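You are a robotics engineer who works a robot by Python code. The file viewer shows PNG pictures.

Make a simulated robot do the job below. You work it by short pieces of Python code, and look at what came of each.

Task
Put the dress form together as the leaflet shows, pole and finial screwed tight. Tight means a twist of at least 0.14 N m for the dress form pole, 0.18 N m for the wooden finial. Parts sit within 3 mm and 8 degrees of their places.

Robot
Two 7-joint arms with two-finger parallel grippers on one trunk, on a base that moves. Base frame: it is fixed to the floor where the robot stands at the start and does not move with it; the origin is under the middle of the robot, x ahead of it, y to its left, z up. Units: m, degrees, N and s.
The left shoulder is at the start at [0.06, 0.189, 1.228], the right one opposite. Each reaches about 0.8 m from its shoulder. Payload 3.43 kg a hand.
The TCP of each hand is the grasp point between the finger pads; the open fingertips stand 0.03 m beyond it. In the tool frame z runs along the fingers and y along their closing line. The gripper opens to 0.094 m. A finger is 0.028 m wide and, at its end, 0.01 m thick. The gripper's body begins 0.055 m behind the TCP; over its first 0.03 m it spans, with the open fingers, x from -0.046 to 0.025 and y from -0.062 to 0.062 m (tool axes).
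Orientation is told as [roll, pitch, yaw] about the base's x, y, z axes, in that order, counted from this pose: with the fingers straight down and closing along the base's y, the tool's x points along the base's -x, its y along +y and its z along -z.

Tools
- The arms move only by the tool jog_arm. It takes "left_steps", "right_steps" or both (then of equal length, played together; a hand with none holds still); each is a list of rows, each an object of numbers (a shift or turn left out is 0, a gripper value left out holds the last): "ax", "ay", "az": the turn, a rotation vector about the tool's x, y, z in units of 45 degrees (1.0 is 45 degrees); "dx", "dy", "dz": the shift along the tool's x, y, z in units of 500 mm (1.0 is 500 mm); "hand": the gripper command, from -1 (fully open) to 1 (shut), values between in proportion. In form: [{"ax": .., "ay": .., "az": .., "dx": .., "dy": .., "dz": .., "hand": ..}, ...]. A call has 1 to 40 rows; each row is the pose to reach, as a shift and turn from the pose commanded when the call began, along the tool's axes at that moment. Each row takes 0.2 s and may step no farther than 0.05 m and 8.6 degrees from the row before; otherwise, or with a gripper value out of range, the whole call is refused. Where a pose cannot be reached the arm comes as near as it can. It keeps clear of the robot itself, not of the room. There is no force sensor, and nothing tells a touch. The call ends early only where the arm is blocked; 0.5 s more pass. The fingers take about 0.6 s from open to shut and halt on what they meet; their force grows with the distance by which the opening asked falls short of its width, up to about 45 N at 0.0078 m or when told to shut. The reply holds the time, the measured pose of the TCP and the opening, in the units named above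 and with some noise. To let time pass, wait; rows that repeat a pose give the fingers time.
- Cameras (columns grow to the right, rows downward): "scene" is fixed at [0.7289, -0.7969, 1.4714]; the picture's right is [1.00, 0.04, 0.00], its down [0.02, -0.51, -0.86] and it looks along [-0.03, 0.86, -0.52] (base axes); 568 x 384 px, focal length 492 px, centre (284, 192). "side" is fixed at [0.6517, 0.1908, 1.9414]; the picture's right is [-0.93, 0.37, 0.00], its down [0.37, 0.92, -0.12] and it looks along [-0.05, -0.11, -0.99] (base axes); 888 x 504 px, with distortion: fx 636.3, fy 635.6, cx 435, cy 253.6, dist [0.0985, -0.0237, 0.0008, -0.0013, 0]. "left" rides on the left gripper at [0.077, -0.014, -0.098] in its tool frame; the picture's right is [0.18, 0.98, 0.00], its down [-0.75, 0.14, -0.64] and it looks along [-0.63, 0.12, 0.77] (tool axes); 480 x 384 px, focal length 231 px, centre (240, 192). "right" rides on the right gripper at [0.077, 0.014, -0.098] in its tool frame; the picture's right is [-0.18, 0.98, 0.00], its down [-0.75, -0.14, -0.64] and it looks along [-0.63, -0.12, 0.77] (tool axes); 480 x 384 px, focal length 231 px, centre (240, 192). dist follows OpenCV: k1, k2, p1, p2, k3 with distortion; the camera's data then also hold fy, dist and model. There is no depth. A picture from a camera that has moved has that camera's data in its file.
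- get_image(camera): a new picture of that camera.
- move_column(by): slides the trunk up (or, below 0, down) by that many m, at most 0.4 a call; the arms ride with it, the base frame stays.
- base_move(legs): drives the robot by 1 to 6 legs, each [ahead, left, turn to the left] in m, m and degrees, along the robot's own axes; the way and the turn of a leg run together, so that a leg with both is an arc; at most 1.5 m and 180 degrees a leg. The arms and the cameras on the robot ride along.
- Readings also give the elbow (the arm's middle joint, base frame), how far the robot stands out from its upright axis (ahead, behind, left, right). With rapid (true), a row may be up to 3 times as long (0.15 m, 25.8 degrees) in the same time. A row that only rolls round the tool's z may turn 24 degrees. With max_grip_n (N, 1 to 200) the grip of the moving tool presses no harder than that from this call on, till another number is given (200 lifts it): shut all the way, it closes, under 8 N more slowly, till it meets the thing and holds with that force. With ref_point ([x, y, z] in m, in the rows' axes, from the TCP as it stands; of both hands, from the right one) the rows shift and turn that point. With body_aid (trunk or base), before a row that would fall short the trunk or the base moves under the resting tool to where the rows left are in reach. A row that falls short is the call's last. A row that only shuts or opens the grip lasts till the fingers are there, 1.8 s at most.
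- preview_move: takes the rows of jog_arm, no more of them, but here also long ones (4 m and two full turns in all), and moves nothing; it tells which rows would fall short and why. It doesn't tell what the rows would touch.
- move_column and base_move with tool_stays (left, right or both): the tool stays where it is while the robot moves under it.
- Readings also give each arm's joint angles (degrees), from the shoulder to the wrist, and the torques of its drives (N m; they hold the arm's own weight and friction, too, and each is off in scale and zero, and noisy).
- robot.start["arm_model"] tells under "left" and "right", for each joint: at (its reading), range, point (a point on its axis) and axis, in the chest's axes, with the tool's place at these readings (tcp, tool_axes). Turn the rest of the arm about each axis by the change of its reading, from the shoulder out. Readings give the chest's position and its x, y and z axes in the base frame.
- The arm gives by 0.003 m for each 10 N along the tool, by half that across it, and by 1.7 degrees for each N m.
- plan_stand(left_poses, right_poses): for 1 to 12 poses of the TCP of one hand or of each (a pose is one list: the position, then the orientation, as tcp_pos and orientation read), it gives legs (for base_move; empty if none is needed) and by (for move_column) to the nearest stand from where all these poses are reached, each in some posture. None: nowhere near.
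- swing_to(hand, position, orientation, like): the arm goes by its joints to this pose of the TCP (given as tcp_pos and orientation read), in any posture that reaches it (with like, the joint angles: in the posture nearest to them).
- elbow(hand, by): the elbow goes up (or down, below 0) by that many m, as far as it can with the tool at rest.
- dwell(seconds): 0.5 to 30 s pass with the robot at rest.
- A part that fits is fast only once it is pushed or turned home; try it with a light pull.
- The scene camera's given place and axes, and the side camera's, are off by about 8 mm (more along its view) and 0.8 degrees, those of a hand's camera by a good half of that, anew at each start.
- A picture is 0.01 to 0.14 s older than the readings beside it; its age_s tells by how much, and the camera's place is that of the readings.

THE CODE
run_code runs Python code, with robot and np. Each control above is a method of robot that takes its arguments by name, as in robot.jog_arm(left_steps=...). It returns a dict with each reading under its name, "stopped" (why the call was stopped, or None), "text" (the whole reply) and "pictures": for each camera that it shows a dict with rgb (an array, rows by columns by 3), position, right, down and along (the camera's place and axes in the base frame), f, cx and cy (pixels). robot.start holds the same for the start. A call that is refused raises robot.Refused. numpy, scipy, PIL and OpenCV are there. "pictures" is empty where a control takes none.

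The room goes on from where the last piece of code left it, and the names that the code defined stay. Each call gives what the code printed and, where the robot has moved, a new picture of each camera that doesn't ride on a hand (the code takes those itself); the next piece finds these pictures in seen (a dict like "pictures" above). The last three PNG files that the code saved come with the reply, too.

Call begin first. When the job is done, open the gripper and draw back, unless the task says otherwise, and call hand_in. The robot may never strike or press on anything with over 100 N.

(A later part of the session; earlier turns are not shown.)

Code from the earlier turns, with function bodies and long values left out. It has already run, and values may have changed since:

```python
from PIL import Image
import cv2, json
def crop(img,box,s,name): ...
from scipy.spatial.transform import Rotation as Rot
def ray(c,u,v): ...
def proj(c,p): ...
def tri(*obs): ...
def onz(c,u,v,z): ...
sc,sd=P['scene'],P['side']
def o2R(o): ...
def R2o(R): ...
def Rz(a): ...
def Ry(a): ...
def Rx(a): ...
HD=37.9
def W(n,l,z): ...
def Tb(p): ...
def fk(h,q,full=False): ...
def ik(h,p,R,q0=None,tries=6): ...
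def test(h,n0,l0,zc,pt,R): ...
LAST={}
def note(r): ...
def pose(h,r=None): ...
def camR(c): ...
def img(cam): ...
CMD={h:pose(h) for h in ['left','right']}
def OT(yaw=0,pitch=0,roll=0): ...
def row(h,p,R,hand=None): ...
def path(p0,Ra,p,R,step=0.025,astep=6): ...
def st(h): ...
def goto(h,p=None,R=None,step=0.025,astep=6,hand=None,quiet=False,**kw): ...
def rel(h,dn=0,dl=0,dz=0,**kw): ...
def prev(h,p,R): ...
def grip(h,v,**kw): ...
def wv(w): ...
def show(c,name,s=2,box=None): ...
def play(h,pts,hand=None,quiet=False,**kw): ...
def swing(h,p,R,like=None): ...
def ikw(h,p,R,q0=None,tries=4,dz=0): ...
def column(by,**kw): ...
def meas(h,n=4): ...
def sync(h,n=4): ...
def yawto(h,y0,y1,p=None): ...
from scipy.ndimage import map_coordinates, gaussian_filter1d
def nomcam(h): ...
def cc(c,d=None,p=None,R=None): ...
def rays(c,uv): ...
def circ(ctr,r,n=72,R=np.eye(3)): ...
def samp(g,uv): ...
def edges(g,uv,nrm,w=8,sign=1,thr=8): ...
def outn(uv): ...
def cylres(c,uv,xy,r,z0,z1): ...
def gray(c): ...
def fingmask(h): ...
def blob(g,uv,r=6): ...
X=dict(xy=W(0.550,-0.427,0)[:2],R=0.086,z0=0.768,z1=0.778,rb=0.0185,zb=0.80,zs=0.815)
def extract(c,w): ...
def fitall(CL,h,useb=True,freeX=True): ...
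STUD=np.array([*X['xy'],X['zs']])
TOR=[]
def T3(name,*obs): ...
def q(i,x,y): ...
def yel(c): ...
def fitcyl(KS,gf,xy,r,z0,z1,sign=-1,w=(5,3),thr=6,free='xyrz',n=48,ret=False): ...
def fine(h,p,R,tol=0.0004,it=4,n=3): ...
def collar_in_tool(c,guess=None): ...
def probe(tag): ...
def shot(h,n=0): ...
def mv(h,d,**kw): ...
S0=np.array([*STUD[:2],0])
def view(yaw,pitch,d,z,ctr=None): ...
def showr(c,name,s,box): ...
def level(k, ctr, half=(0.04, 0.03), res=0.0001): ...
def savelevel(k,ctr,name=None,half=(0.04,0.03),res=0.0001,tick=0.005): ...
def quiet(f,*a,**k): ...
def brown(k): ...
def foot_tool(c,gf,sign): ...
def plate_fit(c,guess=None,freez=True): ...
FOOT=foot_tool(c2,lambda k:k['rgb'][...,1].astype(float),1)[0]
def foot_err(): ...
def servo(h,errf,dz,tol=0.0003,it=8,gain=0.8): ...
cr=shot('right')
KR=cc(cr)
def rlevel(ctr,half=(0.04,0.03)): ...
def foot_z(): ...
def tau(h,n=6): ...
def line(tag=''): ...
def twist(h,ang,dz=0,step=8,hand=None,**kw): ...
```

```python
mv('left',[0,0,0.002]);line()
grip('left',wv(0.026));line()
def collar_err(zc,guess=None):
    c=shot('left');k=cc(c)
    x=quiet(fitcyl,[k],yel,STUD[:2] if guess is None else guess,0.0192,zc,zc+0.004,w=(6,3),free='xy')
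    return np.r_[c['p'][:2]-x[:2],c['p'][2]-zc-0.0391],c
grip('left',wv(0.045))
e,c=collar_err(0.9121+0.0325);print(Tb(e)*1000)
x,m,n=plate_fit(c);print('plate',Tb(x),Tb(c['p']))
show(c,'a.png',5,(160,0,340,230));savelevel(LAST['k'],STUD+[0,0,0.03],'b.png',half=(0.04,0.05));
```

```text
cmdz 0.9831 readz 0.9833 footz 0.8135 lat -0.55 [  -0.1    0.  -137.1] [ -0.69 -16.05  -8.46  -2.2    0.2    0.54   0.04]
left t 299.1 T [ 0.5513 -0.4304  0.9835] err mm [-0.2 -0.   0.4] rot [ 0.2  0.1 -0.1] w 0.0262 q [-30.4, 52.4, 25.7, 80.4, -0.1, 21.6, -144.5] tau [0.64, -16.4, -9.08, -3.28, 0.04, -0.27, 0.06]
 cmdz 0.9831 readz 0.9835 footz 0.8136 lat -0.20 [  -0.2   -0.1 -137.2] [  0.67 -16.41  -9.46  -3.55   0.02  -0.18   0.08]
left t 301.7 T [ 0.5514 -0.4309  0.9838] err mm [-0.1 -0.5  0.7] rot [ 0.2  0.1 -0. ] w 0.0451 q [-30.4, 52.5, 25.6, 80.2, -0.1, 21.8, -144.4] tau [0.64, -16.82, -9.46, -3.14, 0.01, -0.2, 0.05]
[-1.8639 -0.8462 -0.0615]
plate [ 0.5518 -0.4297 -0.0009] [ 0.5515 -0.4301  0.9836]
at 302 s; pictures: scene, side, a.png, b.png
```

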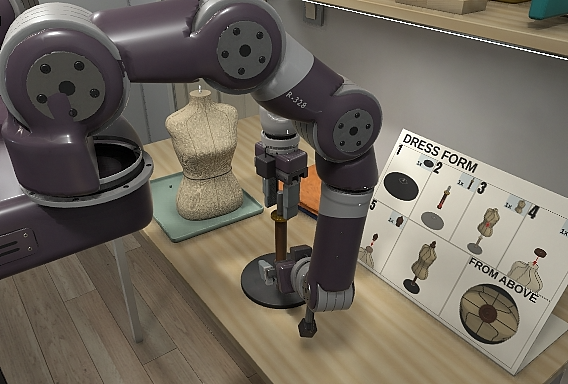

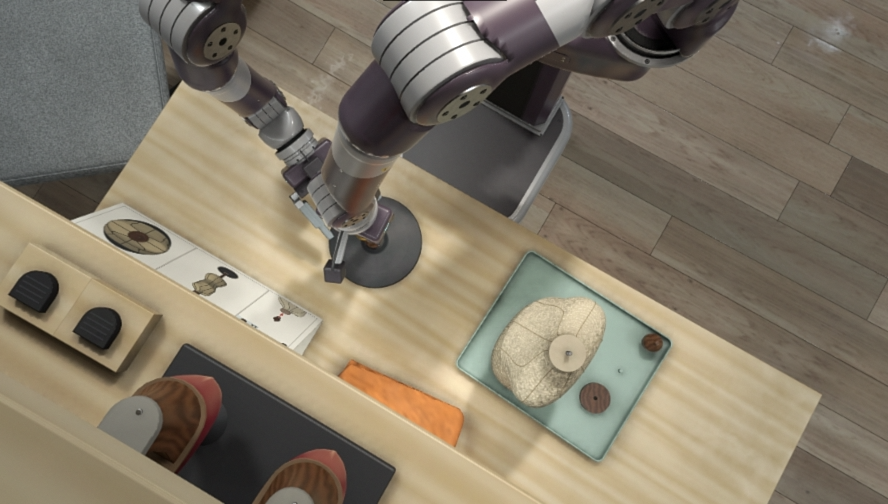

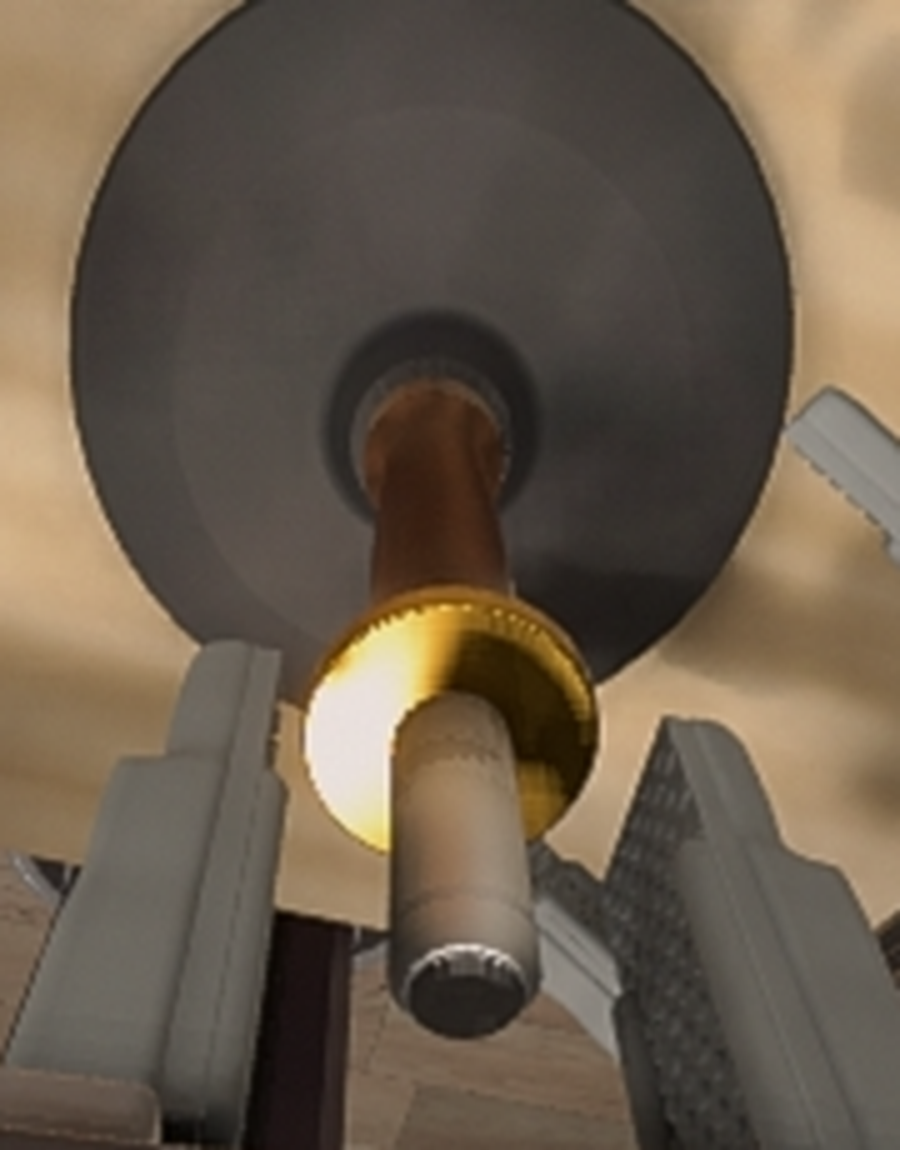

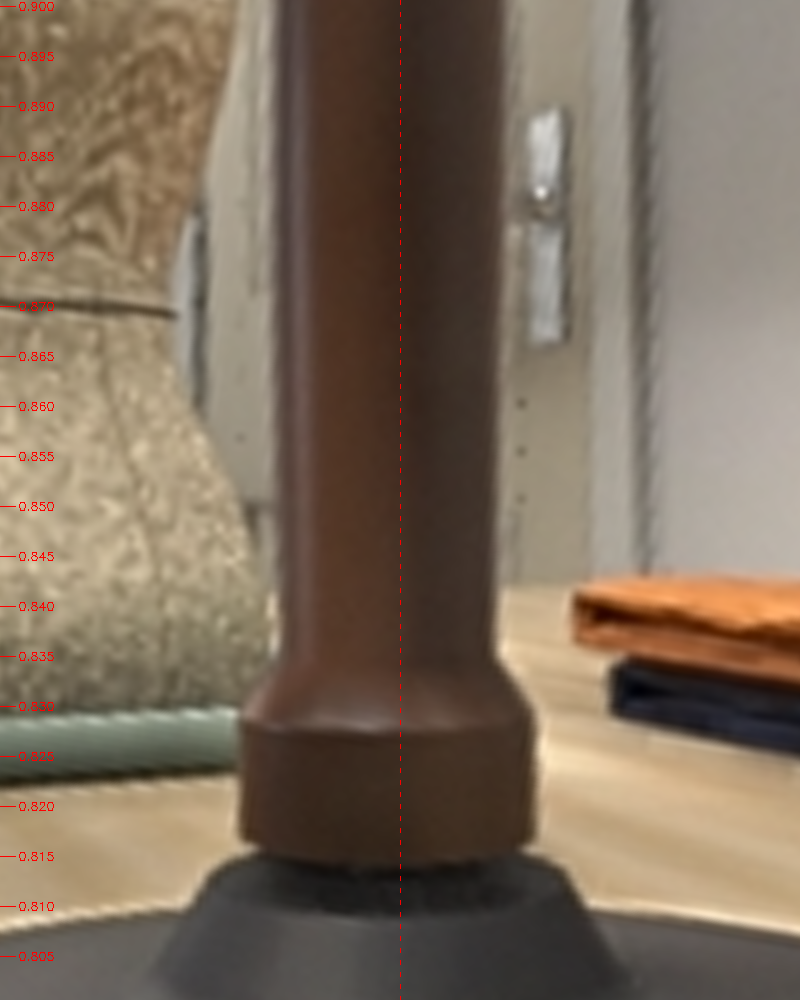

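```python
def axis_err(zt):
    c=shot('left');x,m,n=plate_fit(c);LAST['plate']=x
    return np.r_[c['p'][:2]-x[:2],c['p'][2]-x[2]-zt],c
def rewind(h,to=160):
    j=LAST['r'][h+'_joint angles'][6];twist(h,to-j,step=20)
def stroke(zt,F=25,n=5,da=62,pitch=0.0015,lim=0.1):
    rewind('left')
    quiet(servo,'left',lambda:axis_err(zt),0,0.0005,5)
    print('plate',Tb(LAST['plate']))
    grip('left',wv(0.022),quiet=True);grip('left',1,max_grip_n=F,quiet=True);mv('left',[0,0,-0.0005]);line('grip')
    for i in range(n):
        twist('left',-da,dz=-pitch*da/360);line(LAST['r']['left_joint angles'][6])
        t=tau('left',3)[6]
        if abs(t-0.075)>lim: print('torque up',t);return True
    return False
done=stroke(0.9835)
savelevel(LAST['k'],STUD+[0,0,0.008],'a.png');
```

```text
plate [ 0.5532 -0.4291 -0.0009]
grip cmdz 0.9805 readz 0.9824 footz 0.8144 lat 0.10 [ -0.2   0.1 167.3] [  0.49 -15.94  -9.26  -3.89   0.05  -0.57   0.06]
97.7 cmdz 0.9802 readz 0.9821 footz 0.8129 lat 0.05 [ -0.1   0.  105.3] [  1.72 -15.28  -8.6   -2.98  -0.25  -0.1    0.06]
35.8 cmdz 0.9799 readz 0.9819 footz 0.8128 lat -0.10 [-0.1  0.  43.3] [  0.47 -14.15  -7.87  -2.54   0.02  -0.13   0.05]
-26.1 cmdz 0.9797 readz 0.9817 footz 0.8127 lat 0.05 [  0.1   0.  -18.7] [  0.69 -14.2   -7.64  -2.29  -0.03  -0.06   0.02]
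-88.6 cmdz 0.9794 readz 0.9815 footz 0.8124 lat 0.30 [  0.    0.1 -80.8] [  3.18 -14.92  -8.71  -3.59  -0.43  -0.58   0.07]
-150.2 cmdz 0.9792 readz 0.9813 footz 0.8131 lat 0.15 [   0.     0.  -142.6] [  1.42 -15.33  -8.71  -3.56  -0.2   -0.68   0.04]
at 342 s; pictures: scene, side, a.png
```

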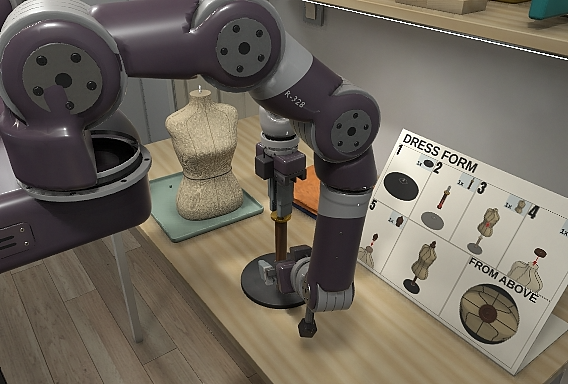

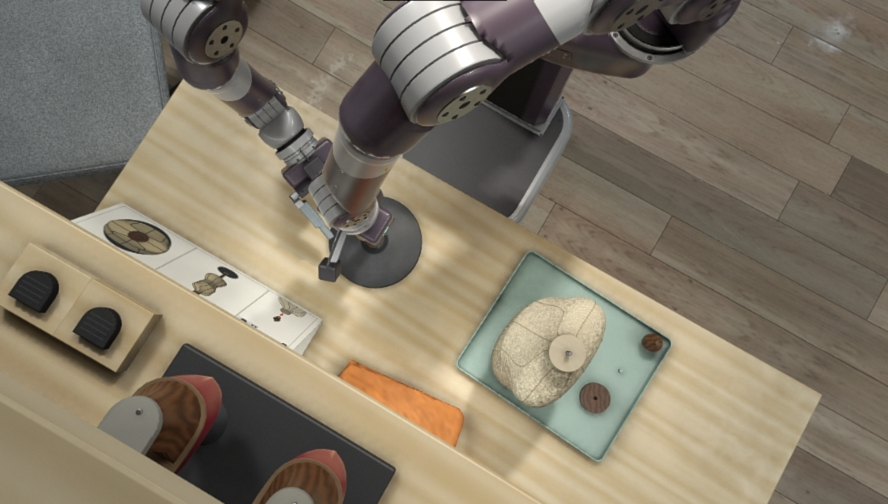

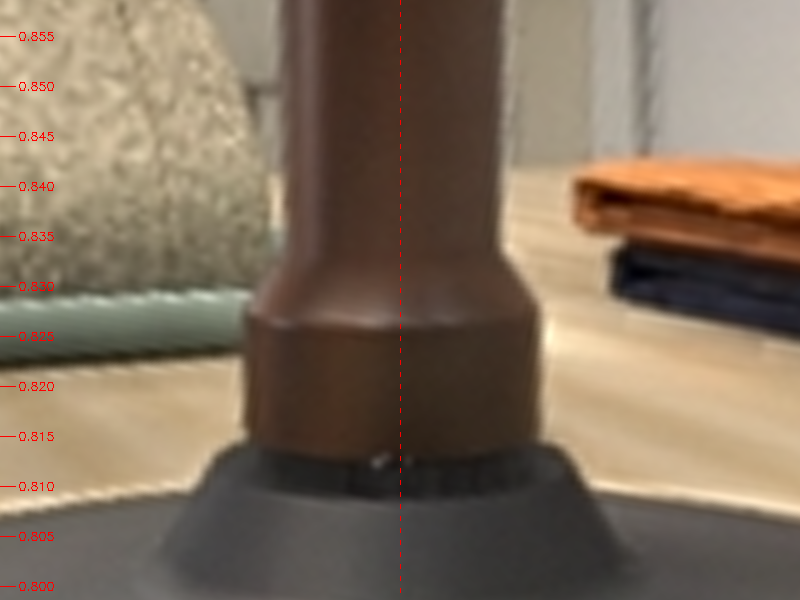

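```python
def release():
    mv('left',[0,0,0.001]);grip('left',wv(0.045),quiet=True)
zt=0.9825
for s in range(3):
    release();zt-=0.0011
    done=stroke(zt,n=7,da=44)
    if done:break
savelevel(LAST['k'],STUD+[0,0,0.008],'a.png');
```

```text
plate [ 0.5524 -0.4301 -0.0004]
grip cmdz 0.9793 readz 0.9803 footz 0.8129 lat -0.10 [ -0.1   0.  167.8] [  1.49 -17.17 -10.    -4.08  -0.19  -0.55   0.05]
116.3 cmdz 0.9791 readz 0.9802 footz 0.8124 lat 0.35 [ -0.1   0.  123.9] [  1.9  -16.34  -9.7   -4.05  -0.25  -0.61   0.02]
72.5 cmdz 0.9789 readz 0.9800 footz 0.8128 lat -0.15 [-0.1  0.1 80. ] [  2.11 -16.79  -9.5   -3.22  -0.3   -0.08   0.07]
28.5 cmdz 0.9787 readz 0.9799 footz 0.8121 lat 0.30 [ 0.1  0.  35.8] [  1.43 -17.45 -10.72  -4.69  -0.24  -0.76   0.06]
-15.5 cmdz 0.9786 readz 0.9792 footz 0.8119 lat 0.45 [ 0.   0.  -8.1] [  0.78 -16.48 -10.02  -4.5   -0.07  -0.76   0.05]
-60.1 cmdz 0.9784 readz 0.9790 footz 0.8121 lat -0.05 [  0.1   0.  -52.5] [  1.48 -17.07 -10.03  -3.87  -0.17  -0.42   0.06]
-103.6 cmdz 0.9782 readz 0.9789 footz 0.8118 lat 0.05 [  0.    0.  -96.3] [  0.32 -17.09 -10.01  -4.12   0.01  -0.4    0.1 ]
-147.7 cmdz 0.9780 readz 0.9787 footz 0.8118 lat 0.30 [   0.     0.  -140.3] [  1.27 -15.76  -9.31  -3.64  -0.14  -0.4    0.02]
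plate [ 0.5528 -0.429  -0.0006]
grip cmdz 0.9785 readz 0.9792 footz 0.8117 lat -0.15 [ -0.2   0.1 167.6] [  1.57 -15.94  -8.87  -2.59  -0.18   0.18   0.05]
116.2 cmdz 0.9783 readz 0.9790 footz 0.8118 lat 0.05 [ -0.1  -0.1 123.8] [  2.22 -15.16  -8.3   -2.66  -0.46   0.01   0.16]
torque up 0.17666666666666667
at 403 s; pictures: scene, side, a.png
```

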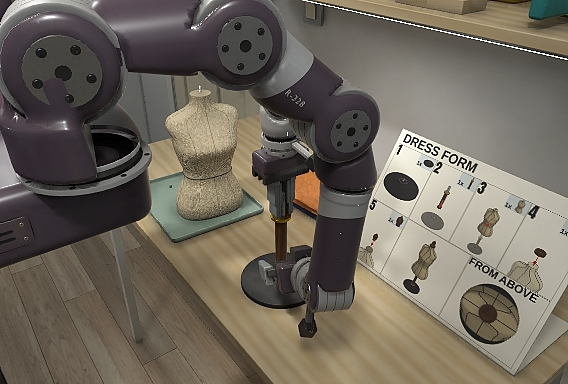

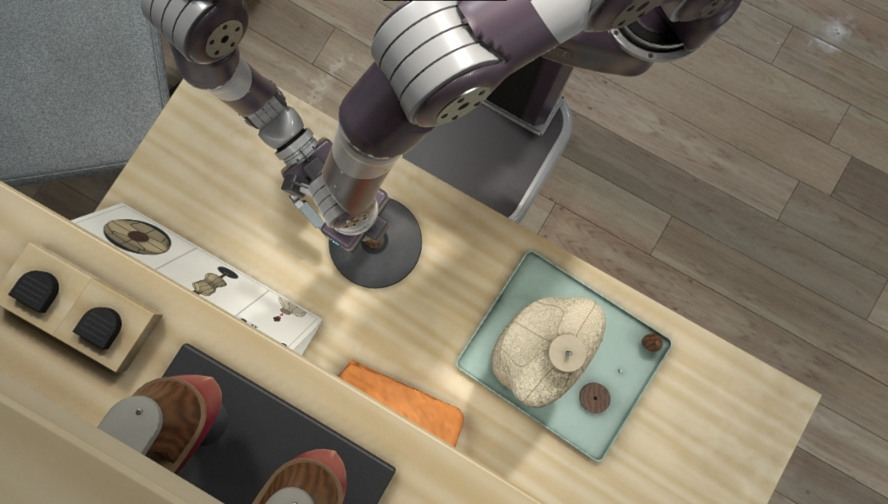

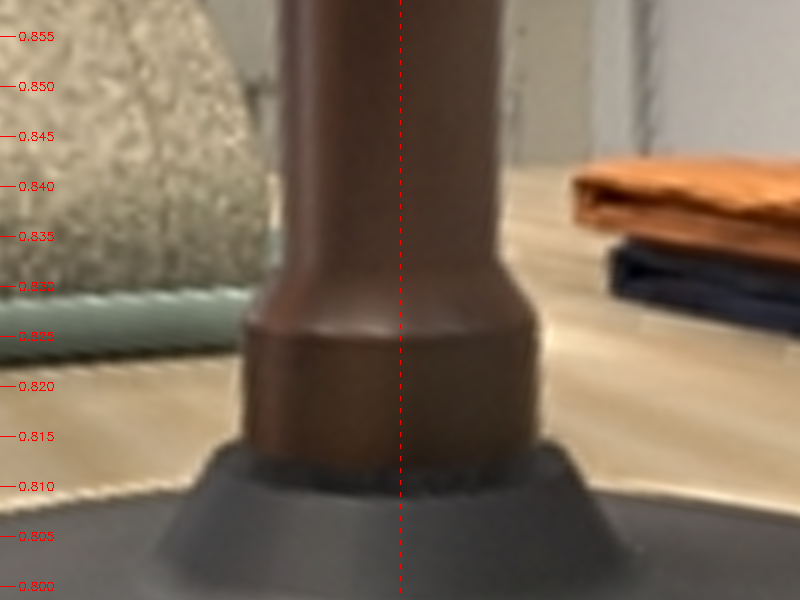

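```python
def shoulder_z():
    k,im=rlevel(STUD+[0,0,0.008]);LAST['k']=k
    g=im.mean(2)[:,365:415].mean(1);d=gaussian_filter1d(g,5,order=1);i=280+np.argmin(d[280:400])
    return STUD[2]+0.008-(i-300)*1e-4
def step(da,pitch=0.00125,step=8):
    r=twist('left',-da,dz=-pitch*da/360,step=step);t0=r['left_joint torques'][6]
    ts=[note(robot.dwell(seconds=0.5))['left_joint torques'] for i in range(4)]
    p,R=pose('left');lag=np.degrees(Rot.from_matrix(R@CMD['left'][1].T).as_rotvec())[2]
    print('j7 %.1f lag %.1f z %.4f sh %.4f t0 %.2f'%(LAST['r']['left_joint angles'][6],lag,p[2],shoulder_z(),t0),np.array(ts)[:,6],np.round(np.mean(ts,0),2),LAST['r']['left_grip_width'])
    return t0,np.mean(ts,0)[6]
for i in range(7):
    t0,t1=step(39)
    if t1<-0.03:break
savelevel(LAST['k'],STUD+[0,0,0.008],'a.png');
```

```text
j7 77.0 lag 0.1 z 0.9800 sh 0.8248 t0 0.08 [0.02 0.06 0.   0.04] [  2.01 -16.51  -9.43  -3.52  -0.25  -0.21   0.03] 0.0155
j7 37.8 lag 0.1 z 0.9798 sh 0.8246 t0 0.08 [0.1  0.06 0.08 0.07] [  1.96 -15.05  -8.34  -2.45  -0.25   0.08   0.08] 0.0155
j7 -1.1 lag 0.3 z 0.9799 sh 0.8244 t0 -0.01 [0.01 0.07 0.02 0.08] [  1.8  -15.62  -9.02  -3.4   -0.22  -0.34   0.04] 0.0155
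j7 -40.4 lag 0.0 z 0.9798 sh 0.8243 t0 0.08 [0.04 0.06 0.03 0.03] [  1.7  -15.9   -9.18  -3.64  -0.21  -0.41   0.04] 0.0155
j7 -78.8 lag 0.2 z 0.9783 sh 0.8241 t0 0.16 [0.15 0.11 0.08 0.14] [  0.51 -16.05  -9.32  -3.58   0.06  -0.44   0.12] 0.0155
j7 -117.7 lag 0.1 z 0.9782 sh 0.8241 t0 0.05 [0.07 0.13 0.09 0.08] [  0.37 -14.75  -7.89  -2.22   0.13   0.17   0.09] 0.0155
j7 -157.2 lag 0.3 z 0.9780 sh 0.8239 t0 0.12 [0.08 0.12 0.11 0.09] [  1.51 -14.9   -7.81  -2.19  -0.17   0.13   0.1 ] 0.0155
at 427 s; pictures: scene, side, a.png
```

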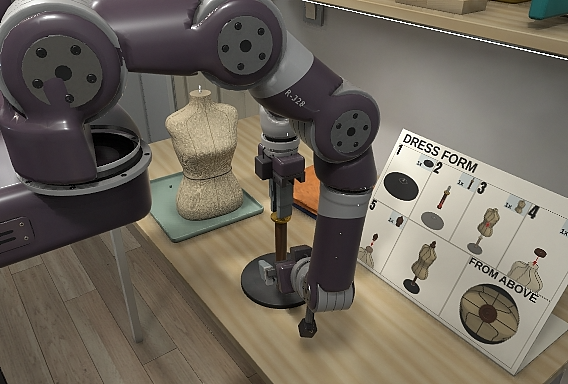

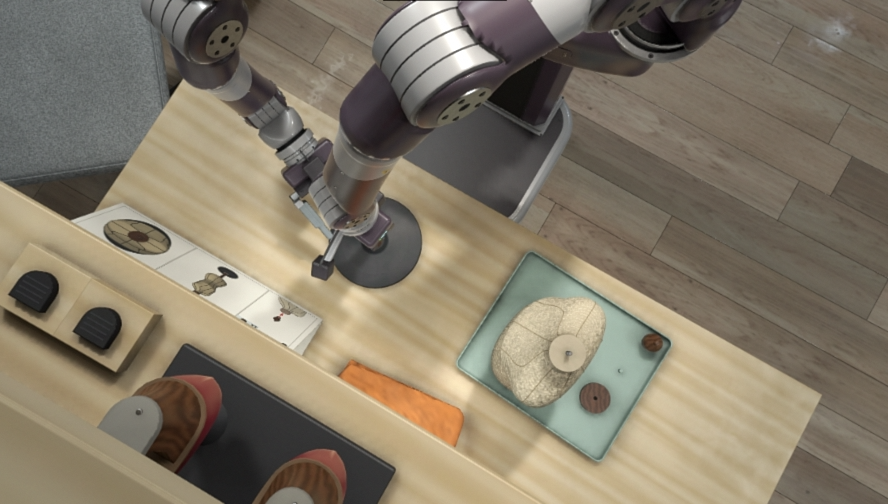

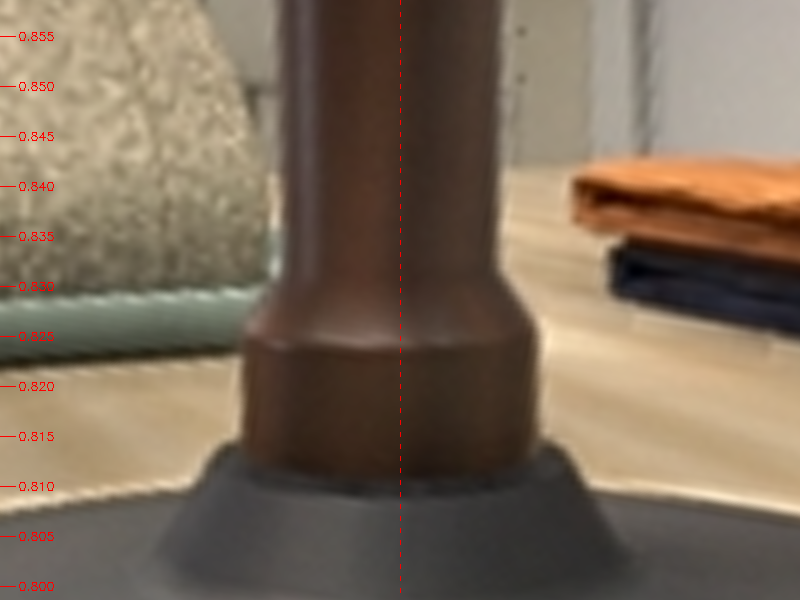

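```python
def regrip(zt,F=25):
    release();rewind('left')
    quiet(servo,'left',lambda:axis_err(zt),0,0.0005,5)
    print('plate',Tb(LAST['plate']))
    grip('left',wv(0.022),quiet=True);grip('left',1,max_grip_n=F,quiet=True)
regrip(0.979)
for i in range(12):
    t0,t1=step(26)
    if t1<-0.04 or t0<-0.08:break
savelevel(LAST['k'],STUD+[0,0,0.008],'a.png');
```

```text
plate [ 0.5527 -0.43   -0.0005]
j7 134.2 lag -0.1 z 0.9792 sh 0.8237 t0 0.00 [0.08 0.04 0.1  0.08] [  0.14 -17.14 -10.02  -3.92   0.08  -0.45   0.08] 0.0155
j7 108.1 lag -0.1 z 0.9791 sh 0.8238 t0 0.06 [0.14 0.08 0.1  0.15] [  0.38 -16.03  -8.48  -2.54   0.11   0.22   0.12] 0.0155
j7 82.0 lag 0.1 z 0.9791 sh 0.8235 t0 0.12 [0.14 0.12 0.11 0.17] [  0.56 -17.14 -10.06  -3.96   0.06  -0.44   0.14] 0.0155
j7 56.2 lag 0.4 z 0.9790 sh 0.8235 t0 0.06 [0.07 0.14 0.13 0.1 ] [  0.37 -17.07 -10.24  -4.15   0.09  -0.47   0.11] 0.0155
j7 29.8 lag -0.0 z 0.9789 sh 0.8233 t0 -0.01 [0.08 0.1  0.08 0.1 ] [  0.25 -15.9   -9.31  -3.72   0.1   -0.47   0.09] 0.0155
j7 4.0 lag 0.2 z 0.9788 sh 0.8232 t0 0.04 [0.09 0.1  0.11 0.09] [  0.14 -16.03  -9.4   -3.74   0.09  -0.44   0.1 ] 0.0155
j7 -21.7 lag 0.4 z 0.9782 sh 0.8232 t0 0.07 [0.12 0.13 0.07 0.13] [  0.35 -17.21  -9.89  -3.96   0.07  -0.37   0.11] 0.0155
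j7 -47.6 lag 0.2 z 0.9781 sh 0.8231 t0 -0.07 [-0.06 -0.04  0.03  0.06] [ -0.55 -16.64  -9.33  -3.37   0.13  -0.16  -0.  ] 0.0155
j7 -74.2 lag 0.1 z 0.9781 sh 0.8231 t0 -0.12 [-0.12 -0.05 -0.05  0.02] [  1.45 -17.13 -10.15  -3.97  -0.31  -0.44  -0.05] 0.0155
at 464 s; pictures: scene, side, a.png
```

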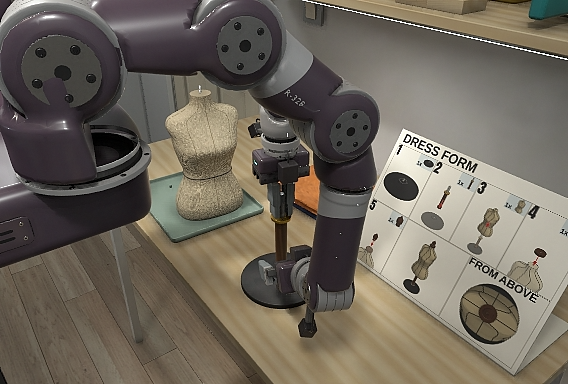

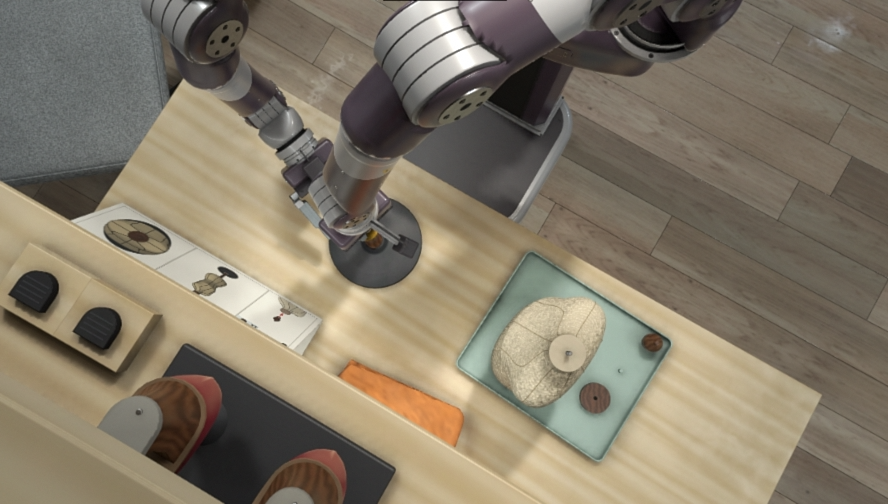

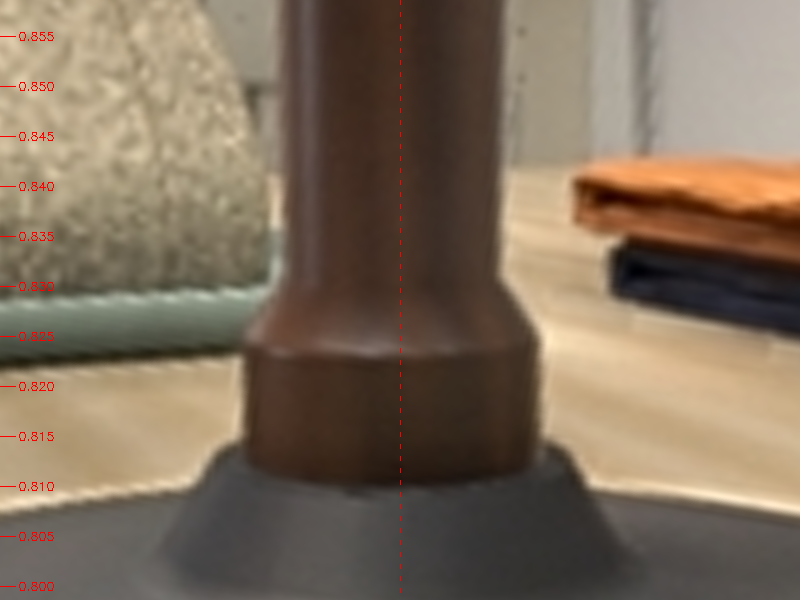

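```python
def avgimg(cam,n=4):
    a=[]
    for i in range(n): robot.dwell(seconds=0.5);a.append(img(cam)['rgb'].astype(float))
    return np.mean(a,0)
def enh(a,s=12,g=14):
    y=a.mean(2);return np.clip(128+g*(cv2.GaussianBlur(y,(0,0),1.2)-cv2.GaussianBlur(y,(0,0),s)),0,255).astype(np.uint8)
def polestrip(a):
    k=dict(KR);k['rgb']=a.astype(np.float32);im=level(k,STUD+[0,0,0.03],(0.018,0.045),0.0002)[0];return np.clip(im*2.4,0,255).astype(np.uint8)
A0=avgimg('right')
t0,t1=step(20,0,step=4)
A1=avgimg('right')
t0,t1=step(20,0,step=4)
A2=avgimg('right')
Image.fromarray(np.vstack([enh(a)[0:130,60:420][::-1,::-1] for a in (A0,A1,A2)])).resize((360*3,390*3),Image.LANCZOS).save('a.png')
Image.fromarray(np.hstack([polestrip(a) for a in (A0,A1,A2)])).resize((540*2,900),Image.LANCZOS).save('b.png')
```

```text
j7 -93.1 lag 0.3 z 0.9781 sh 0.8231 t0 -0.04 [-0.07  0.06 -0.02 -0.01] [  1.12 -17.33 -10.36  -4.26  -0.22  -0.52  -0.01] 0.0155
j7 -112.4 lag 0.5 z 0.9782 sh 0.8230 t0 -0.02 [ 0.03  0.07 -0.01  0.04] [  0.36 -17.46 -10.29  -4.21  -0.02  -0.56   0.03] 0.0155
at 476 s; pictures: scene, side, a.png, b.png
```

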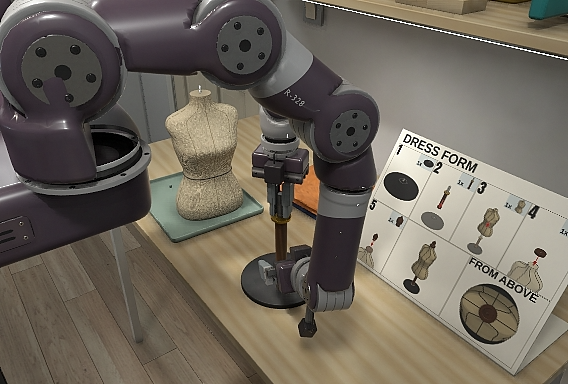

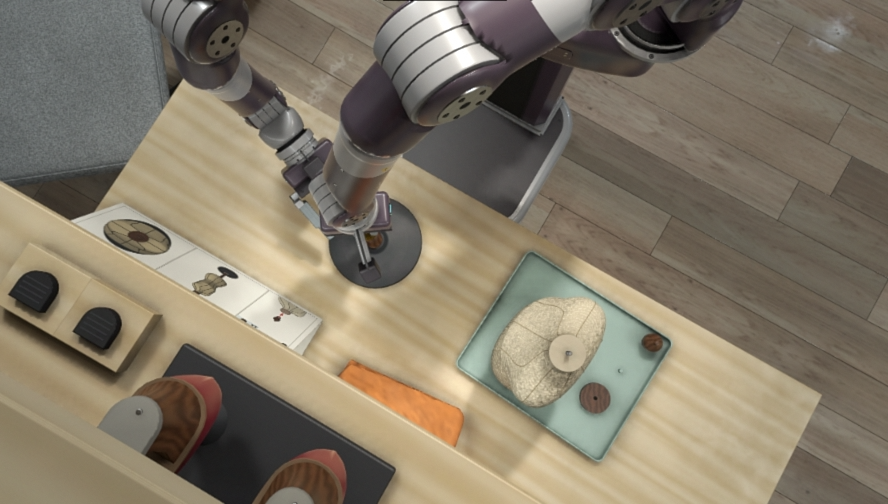

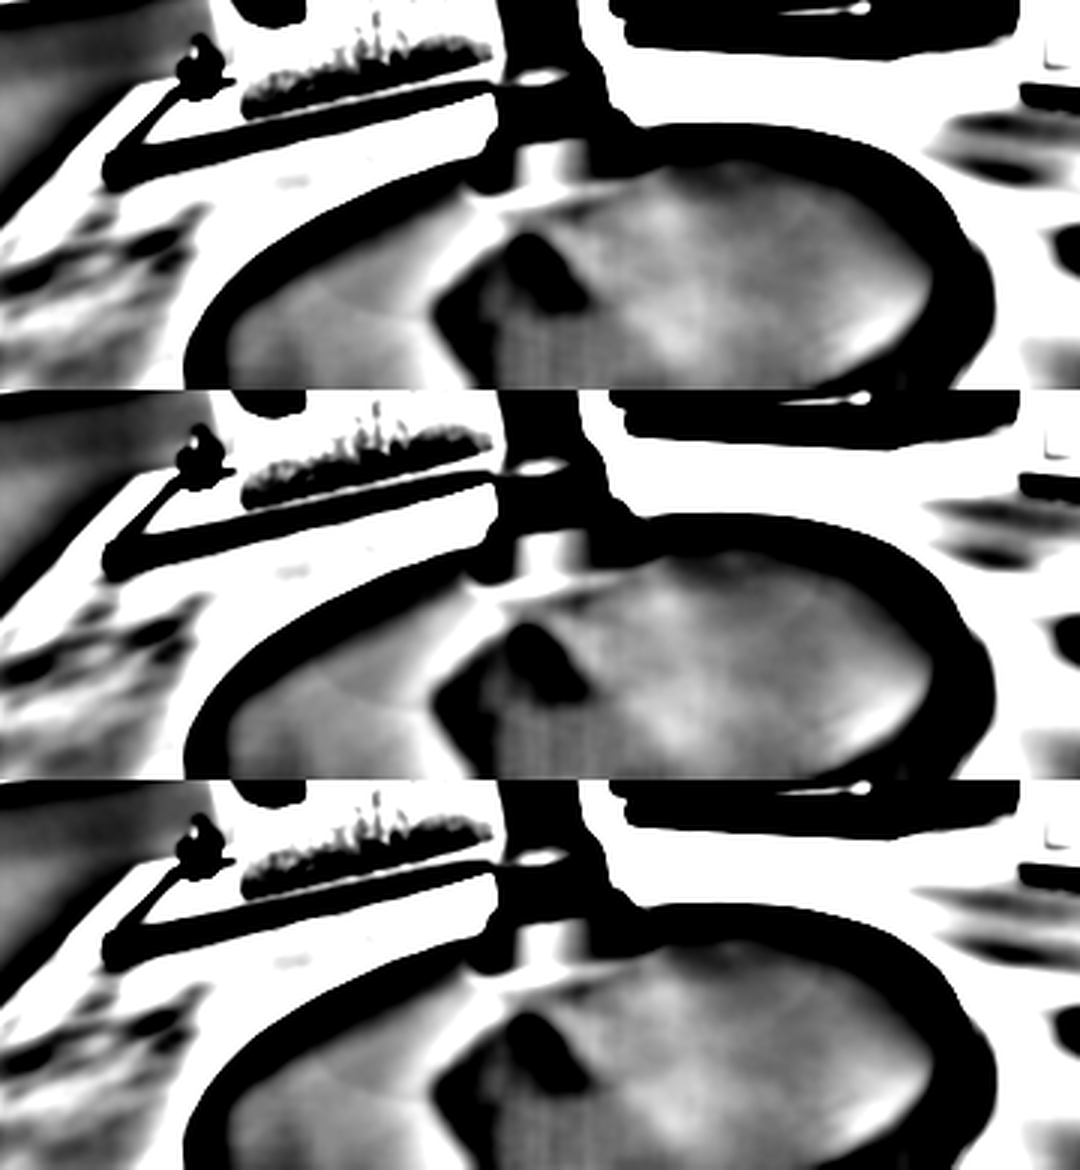

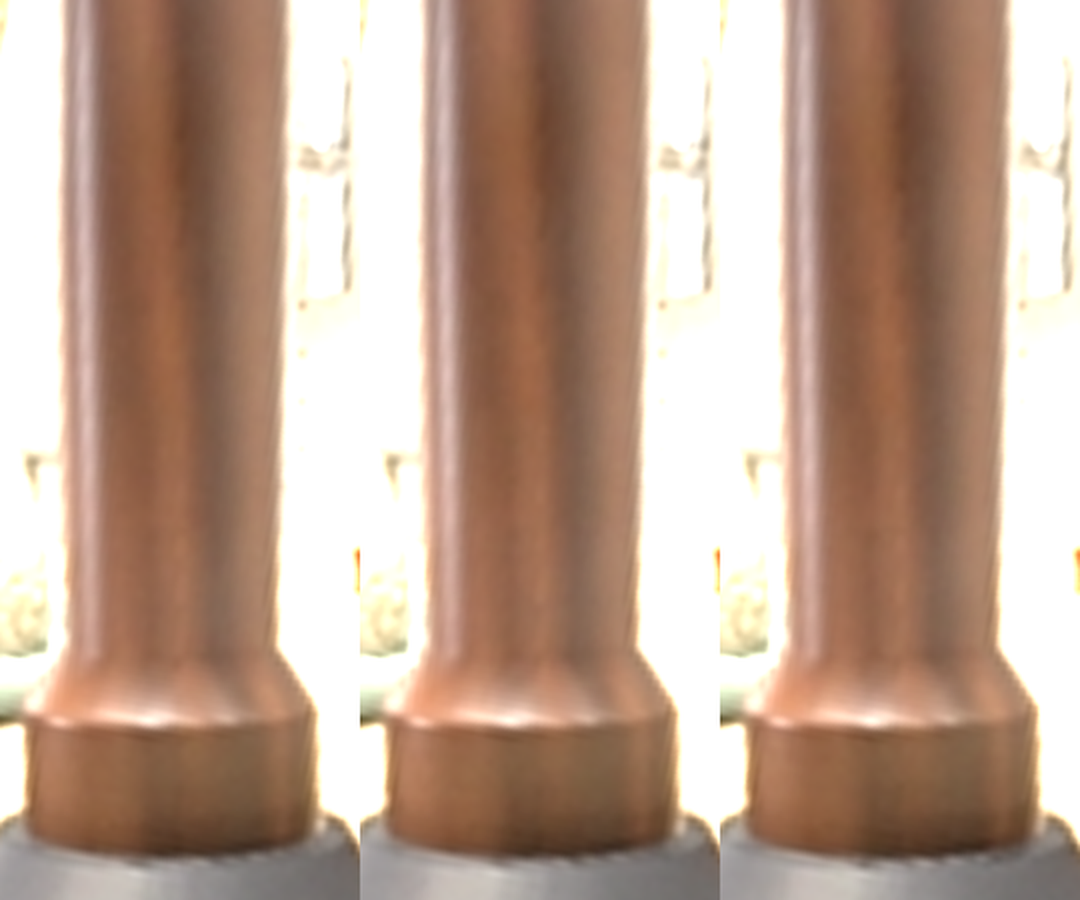

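```python
grip('left',1,max_grip_n=40,quiet=True)
t0,t1=step(15,0,step=8)
A3=avgimg('right')
t0,t1=step(15,0,step=8)
A4=avgimg('right')
Image.fromarray(np.vstack([enh(a)[0:130,60:420][::-1,::-1] for a in (A2,A3,A4)])).resize((360*3,390*3),Image.LANCZOS).save('a.png')
Image.fromarray(np.hstack([polestrip(a) for a in (A2,A3,A4)])).resize((540*2,900),Image.LANCZOS).save('b.png')
```

```text
j7 -127.4 lag 0.6 z 0.9782 sh 0.8230 t0 -0.30 [-0.21 -0.19 -0.19 -0.27] [  0.2  -17.16 -10.2   -4.25  -0.2   -0.52  -0.22] 0.0148
j7 -143.1 lag 0.4 z 0.9773 sh 0.8230 t0 -0.27 [-0.22 -0.19 -0.2  -0.2 ] [  0.22 -16.97 -10.04  -3.86  -0.21  -0.43  -0.2 ] 0.015
at 486 s; pictures: scene, side, a.png, b.png
```

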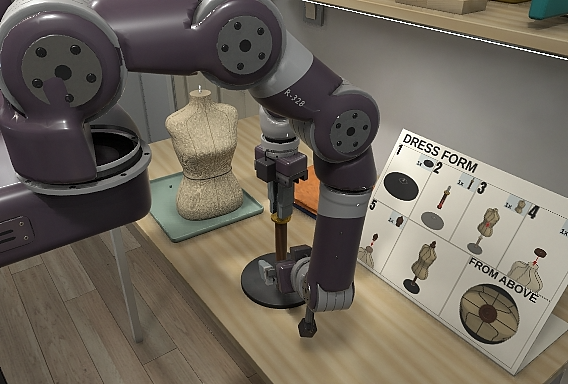

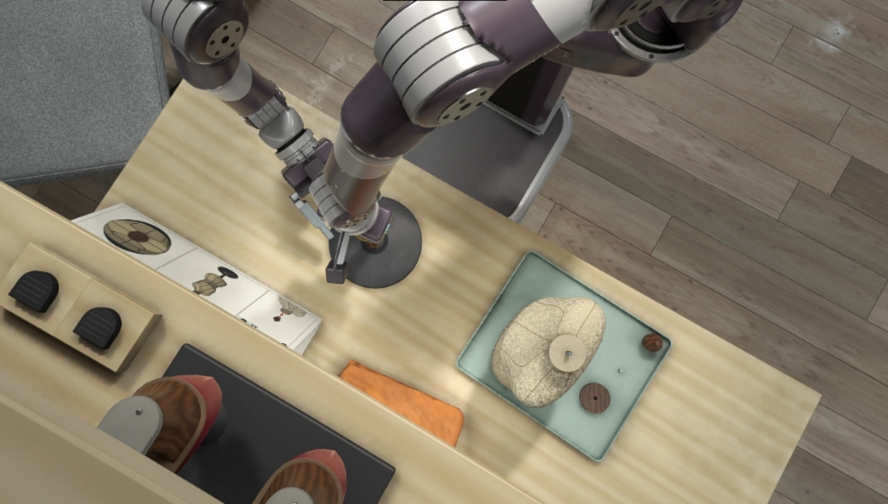

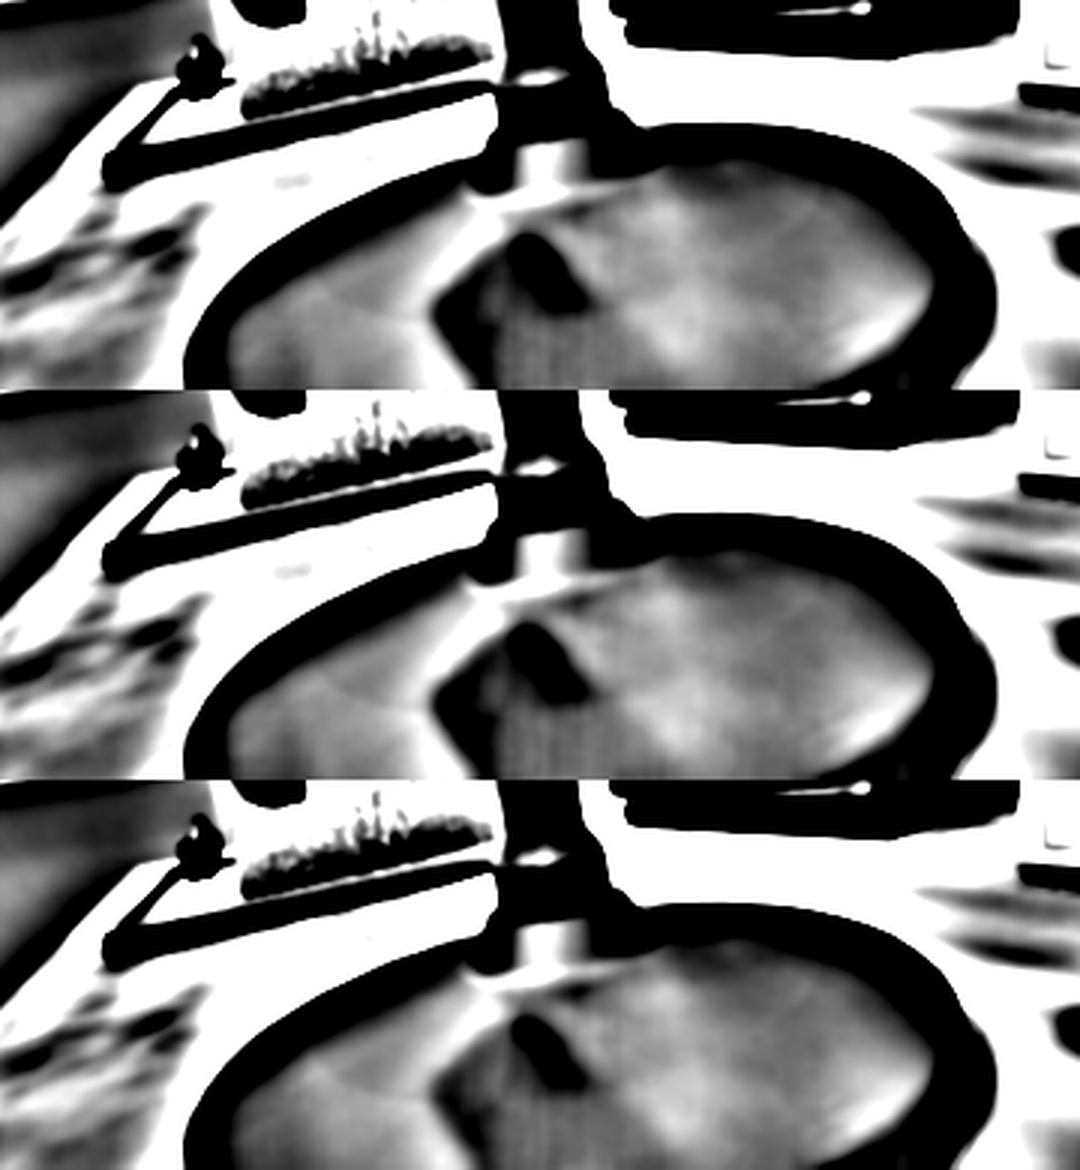

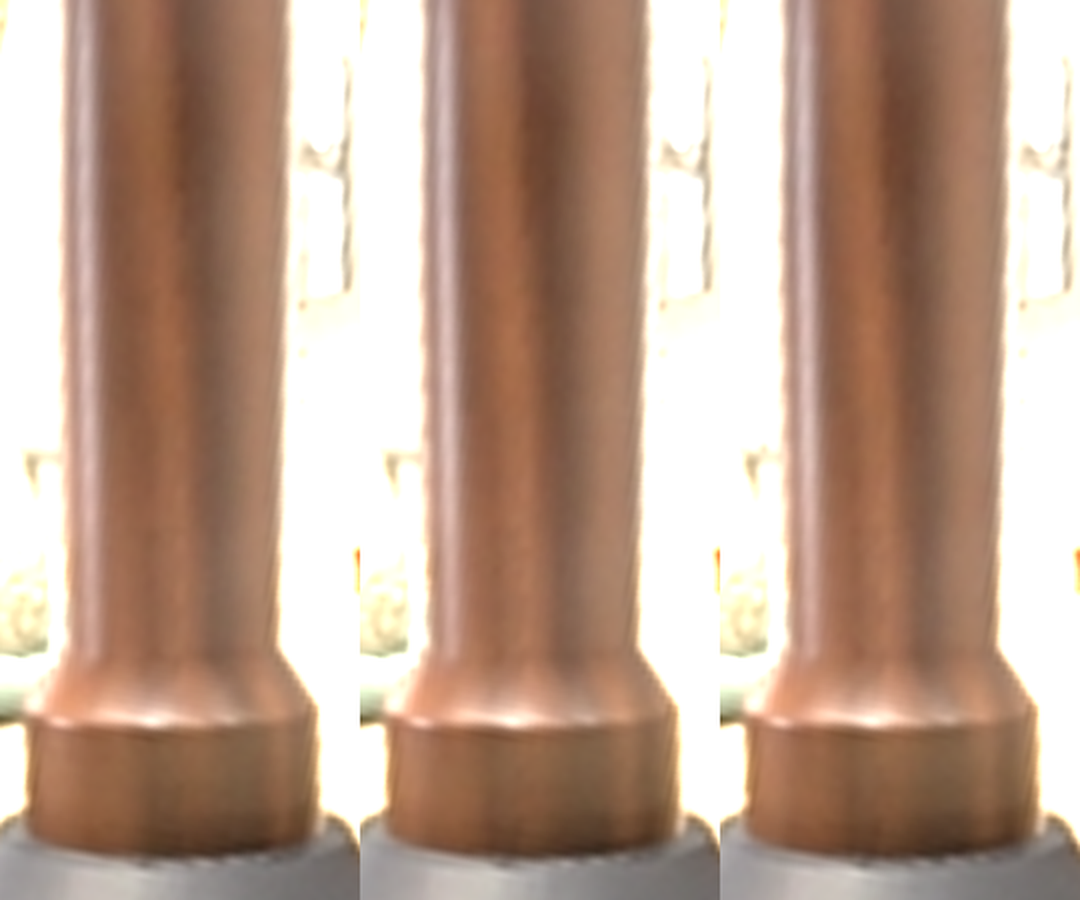

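```python
grip('left',wv(0.05),max_grip_n=200);print(tau('left'))
goto('left',CMD['left'][0]+[0,0,0.07],step=0.015)
sync('left',1)
y=R2o(CMD['left'][1])[2]-HD;y=(y+200)%360-200;print(y)
yawto('left',y,-90);goto('left',S0+[0,0,1.05],OT(-90));PIN=[shot('left')]
yawto('left',-90,0);PIN.append(shot('left'))
goto('left',S0+[0,0,1.19]);grip('left',-1)
NECK=W(0.5717,-0.0886,1.091)
goto('left',W(0.54,-0.0886,1.19));goto('left',W(0.49,-0.0886,1.16));TOR.append(shot('left'))
show(TOR[-1],'a.png',5,(140,40,360,260))
im,_=savelevel(sc,NECK-[0,0,0.03],'b.png',half=(0.10,0.07),res=0.0002)
```

```text
left t 487.3 T [ 0.5524 -0.4299  0.9776] err mm [-0.5  0.7  0.8] rot [ 0.1 -0.1  0. ] w 0.0503 q [-30.5, 52.5, 32.3, 73.3, -0.6, 21.6, -143.5] tau [0.4, -16.78, -9.3, -3.36, -0.03, -0.23, 0.02]
[  0.5433 -16.57    -9.3617  -3.3817   0.0117  -0.2183   0.0917]
left t 491.9 T [ 0.5517 -0.4321  1.0469] err mm [-1.3 -1.5  0.1] rot [ 0.1 -0.1  0. ] w 0.0503 q [-30.7, 41.4, 31.5, 80.5, -0.5, 26.4, -143.5] tau [0.24, -15.66, -9.77, -3.95, -0.04, -0.15, 0.07]
-174.7
left t 495.3 T [ 0.553  -0.4291  1.0509] err mm [0.7 0.8 0.9] rot [ 0.   0.1 -0.1] w 0.0503 q [-30.2, 40.8, 31.6, 80.4, -0.1, 27.1, -59.7] tau [0.02, -15.76, -9.6, -3.06, -0.07, -0.19, 0.1]
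left t 499.6 T [ 0.5542 -0.4276  1.1879] err mm [ 2.   2.3 -2.1] rot [ 0.3  0.  -0. ] w 0.0503 q [-30.1, 24.4, 25.3, 86.7, -0.4, 43.6, 30.5] tau [0.25, -13.84, -10.43, -5.04, 0.06, -0.13, 0.05]
left t 500.1 T [ 0.5533 -0.4268  1.1886] err mm [ 1.1  3.1 -1.4] rot [ 0.2 -0.2  0. ] w 0.0938 q [-30.1, 24.2, 25.4, 87.0, -0.4, 43.2, 30.5] tau [0.36, -13.65, -10.14, -4.95, 0.0, -0.09, 0.03]
left t 504.1 T [ 0.5414 -0.09    1.1922] err mm [ 1.4 -1.4  2.2] rot [ 0.2 -0.2  0. ] w 0.0938 q [19.8, 15.4, 29.0, 97.3, -0.1, 38.0, -19.6] tau [0.33, -11.87, -9.61, -4.56, 0.02, -0.16, 0.11]
left t 505.1 T [ 0.492  -0.0867  1.1598] err mm [ 2.   1.9 -0.2] rot [ 0.1 -0.3  0. ] w 0.0938 q [23.1, 11.0, 34.8, 106.1, 0.1, 27.8, -23.1] tau [0.18, -10.31, -9.21, -4.23, -0.05, -0.1, 0.14]
at 506 s; pictures: scene, side, a.png, b.png
```

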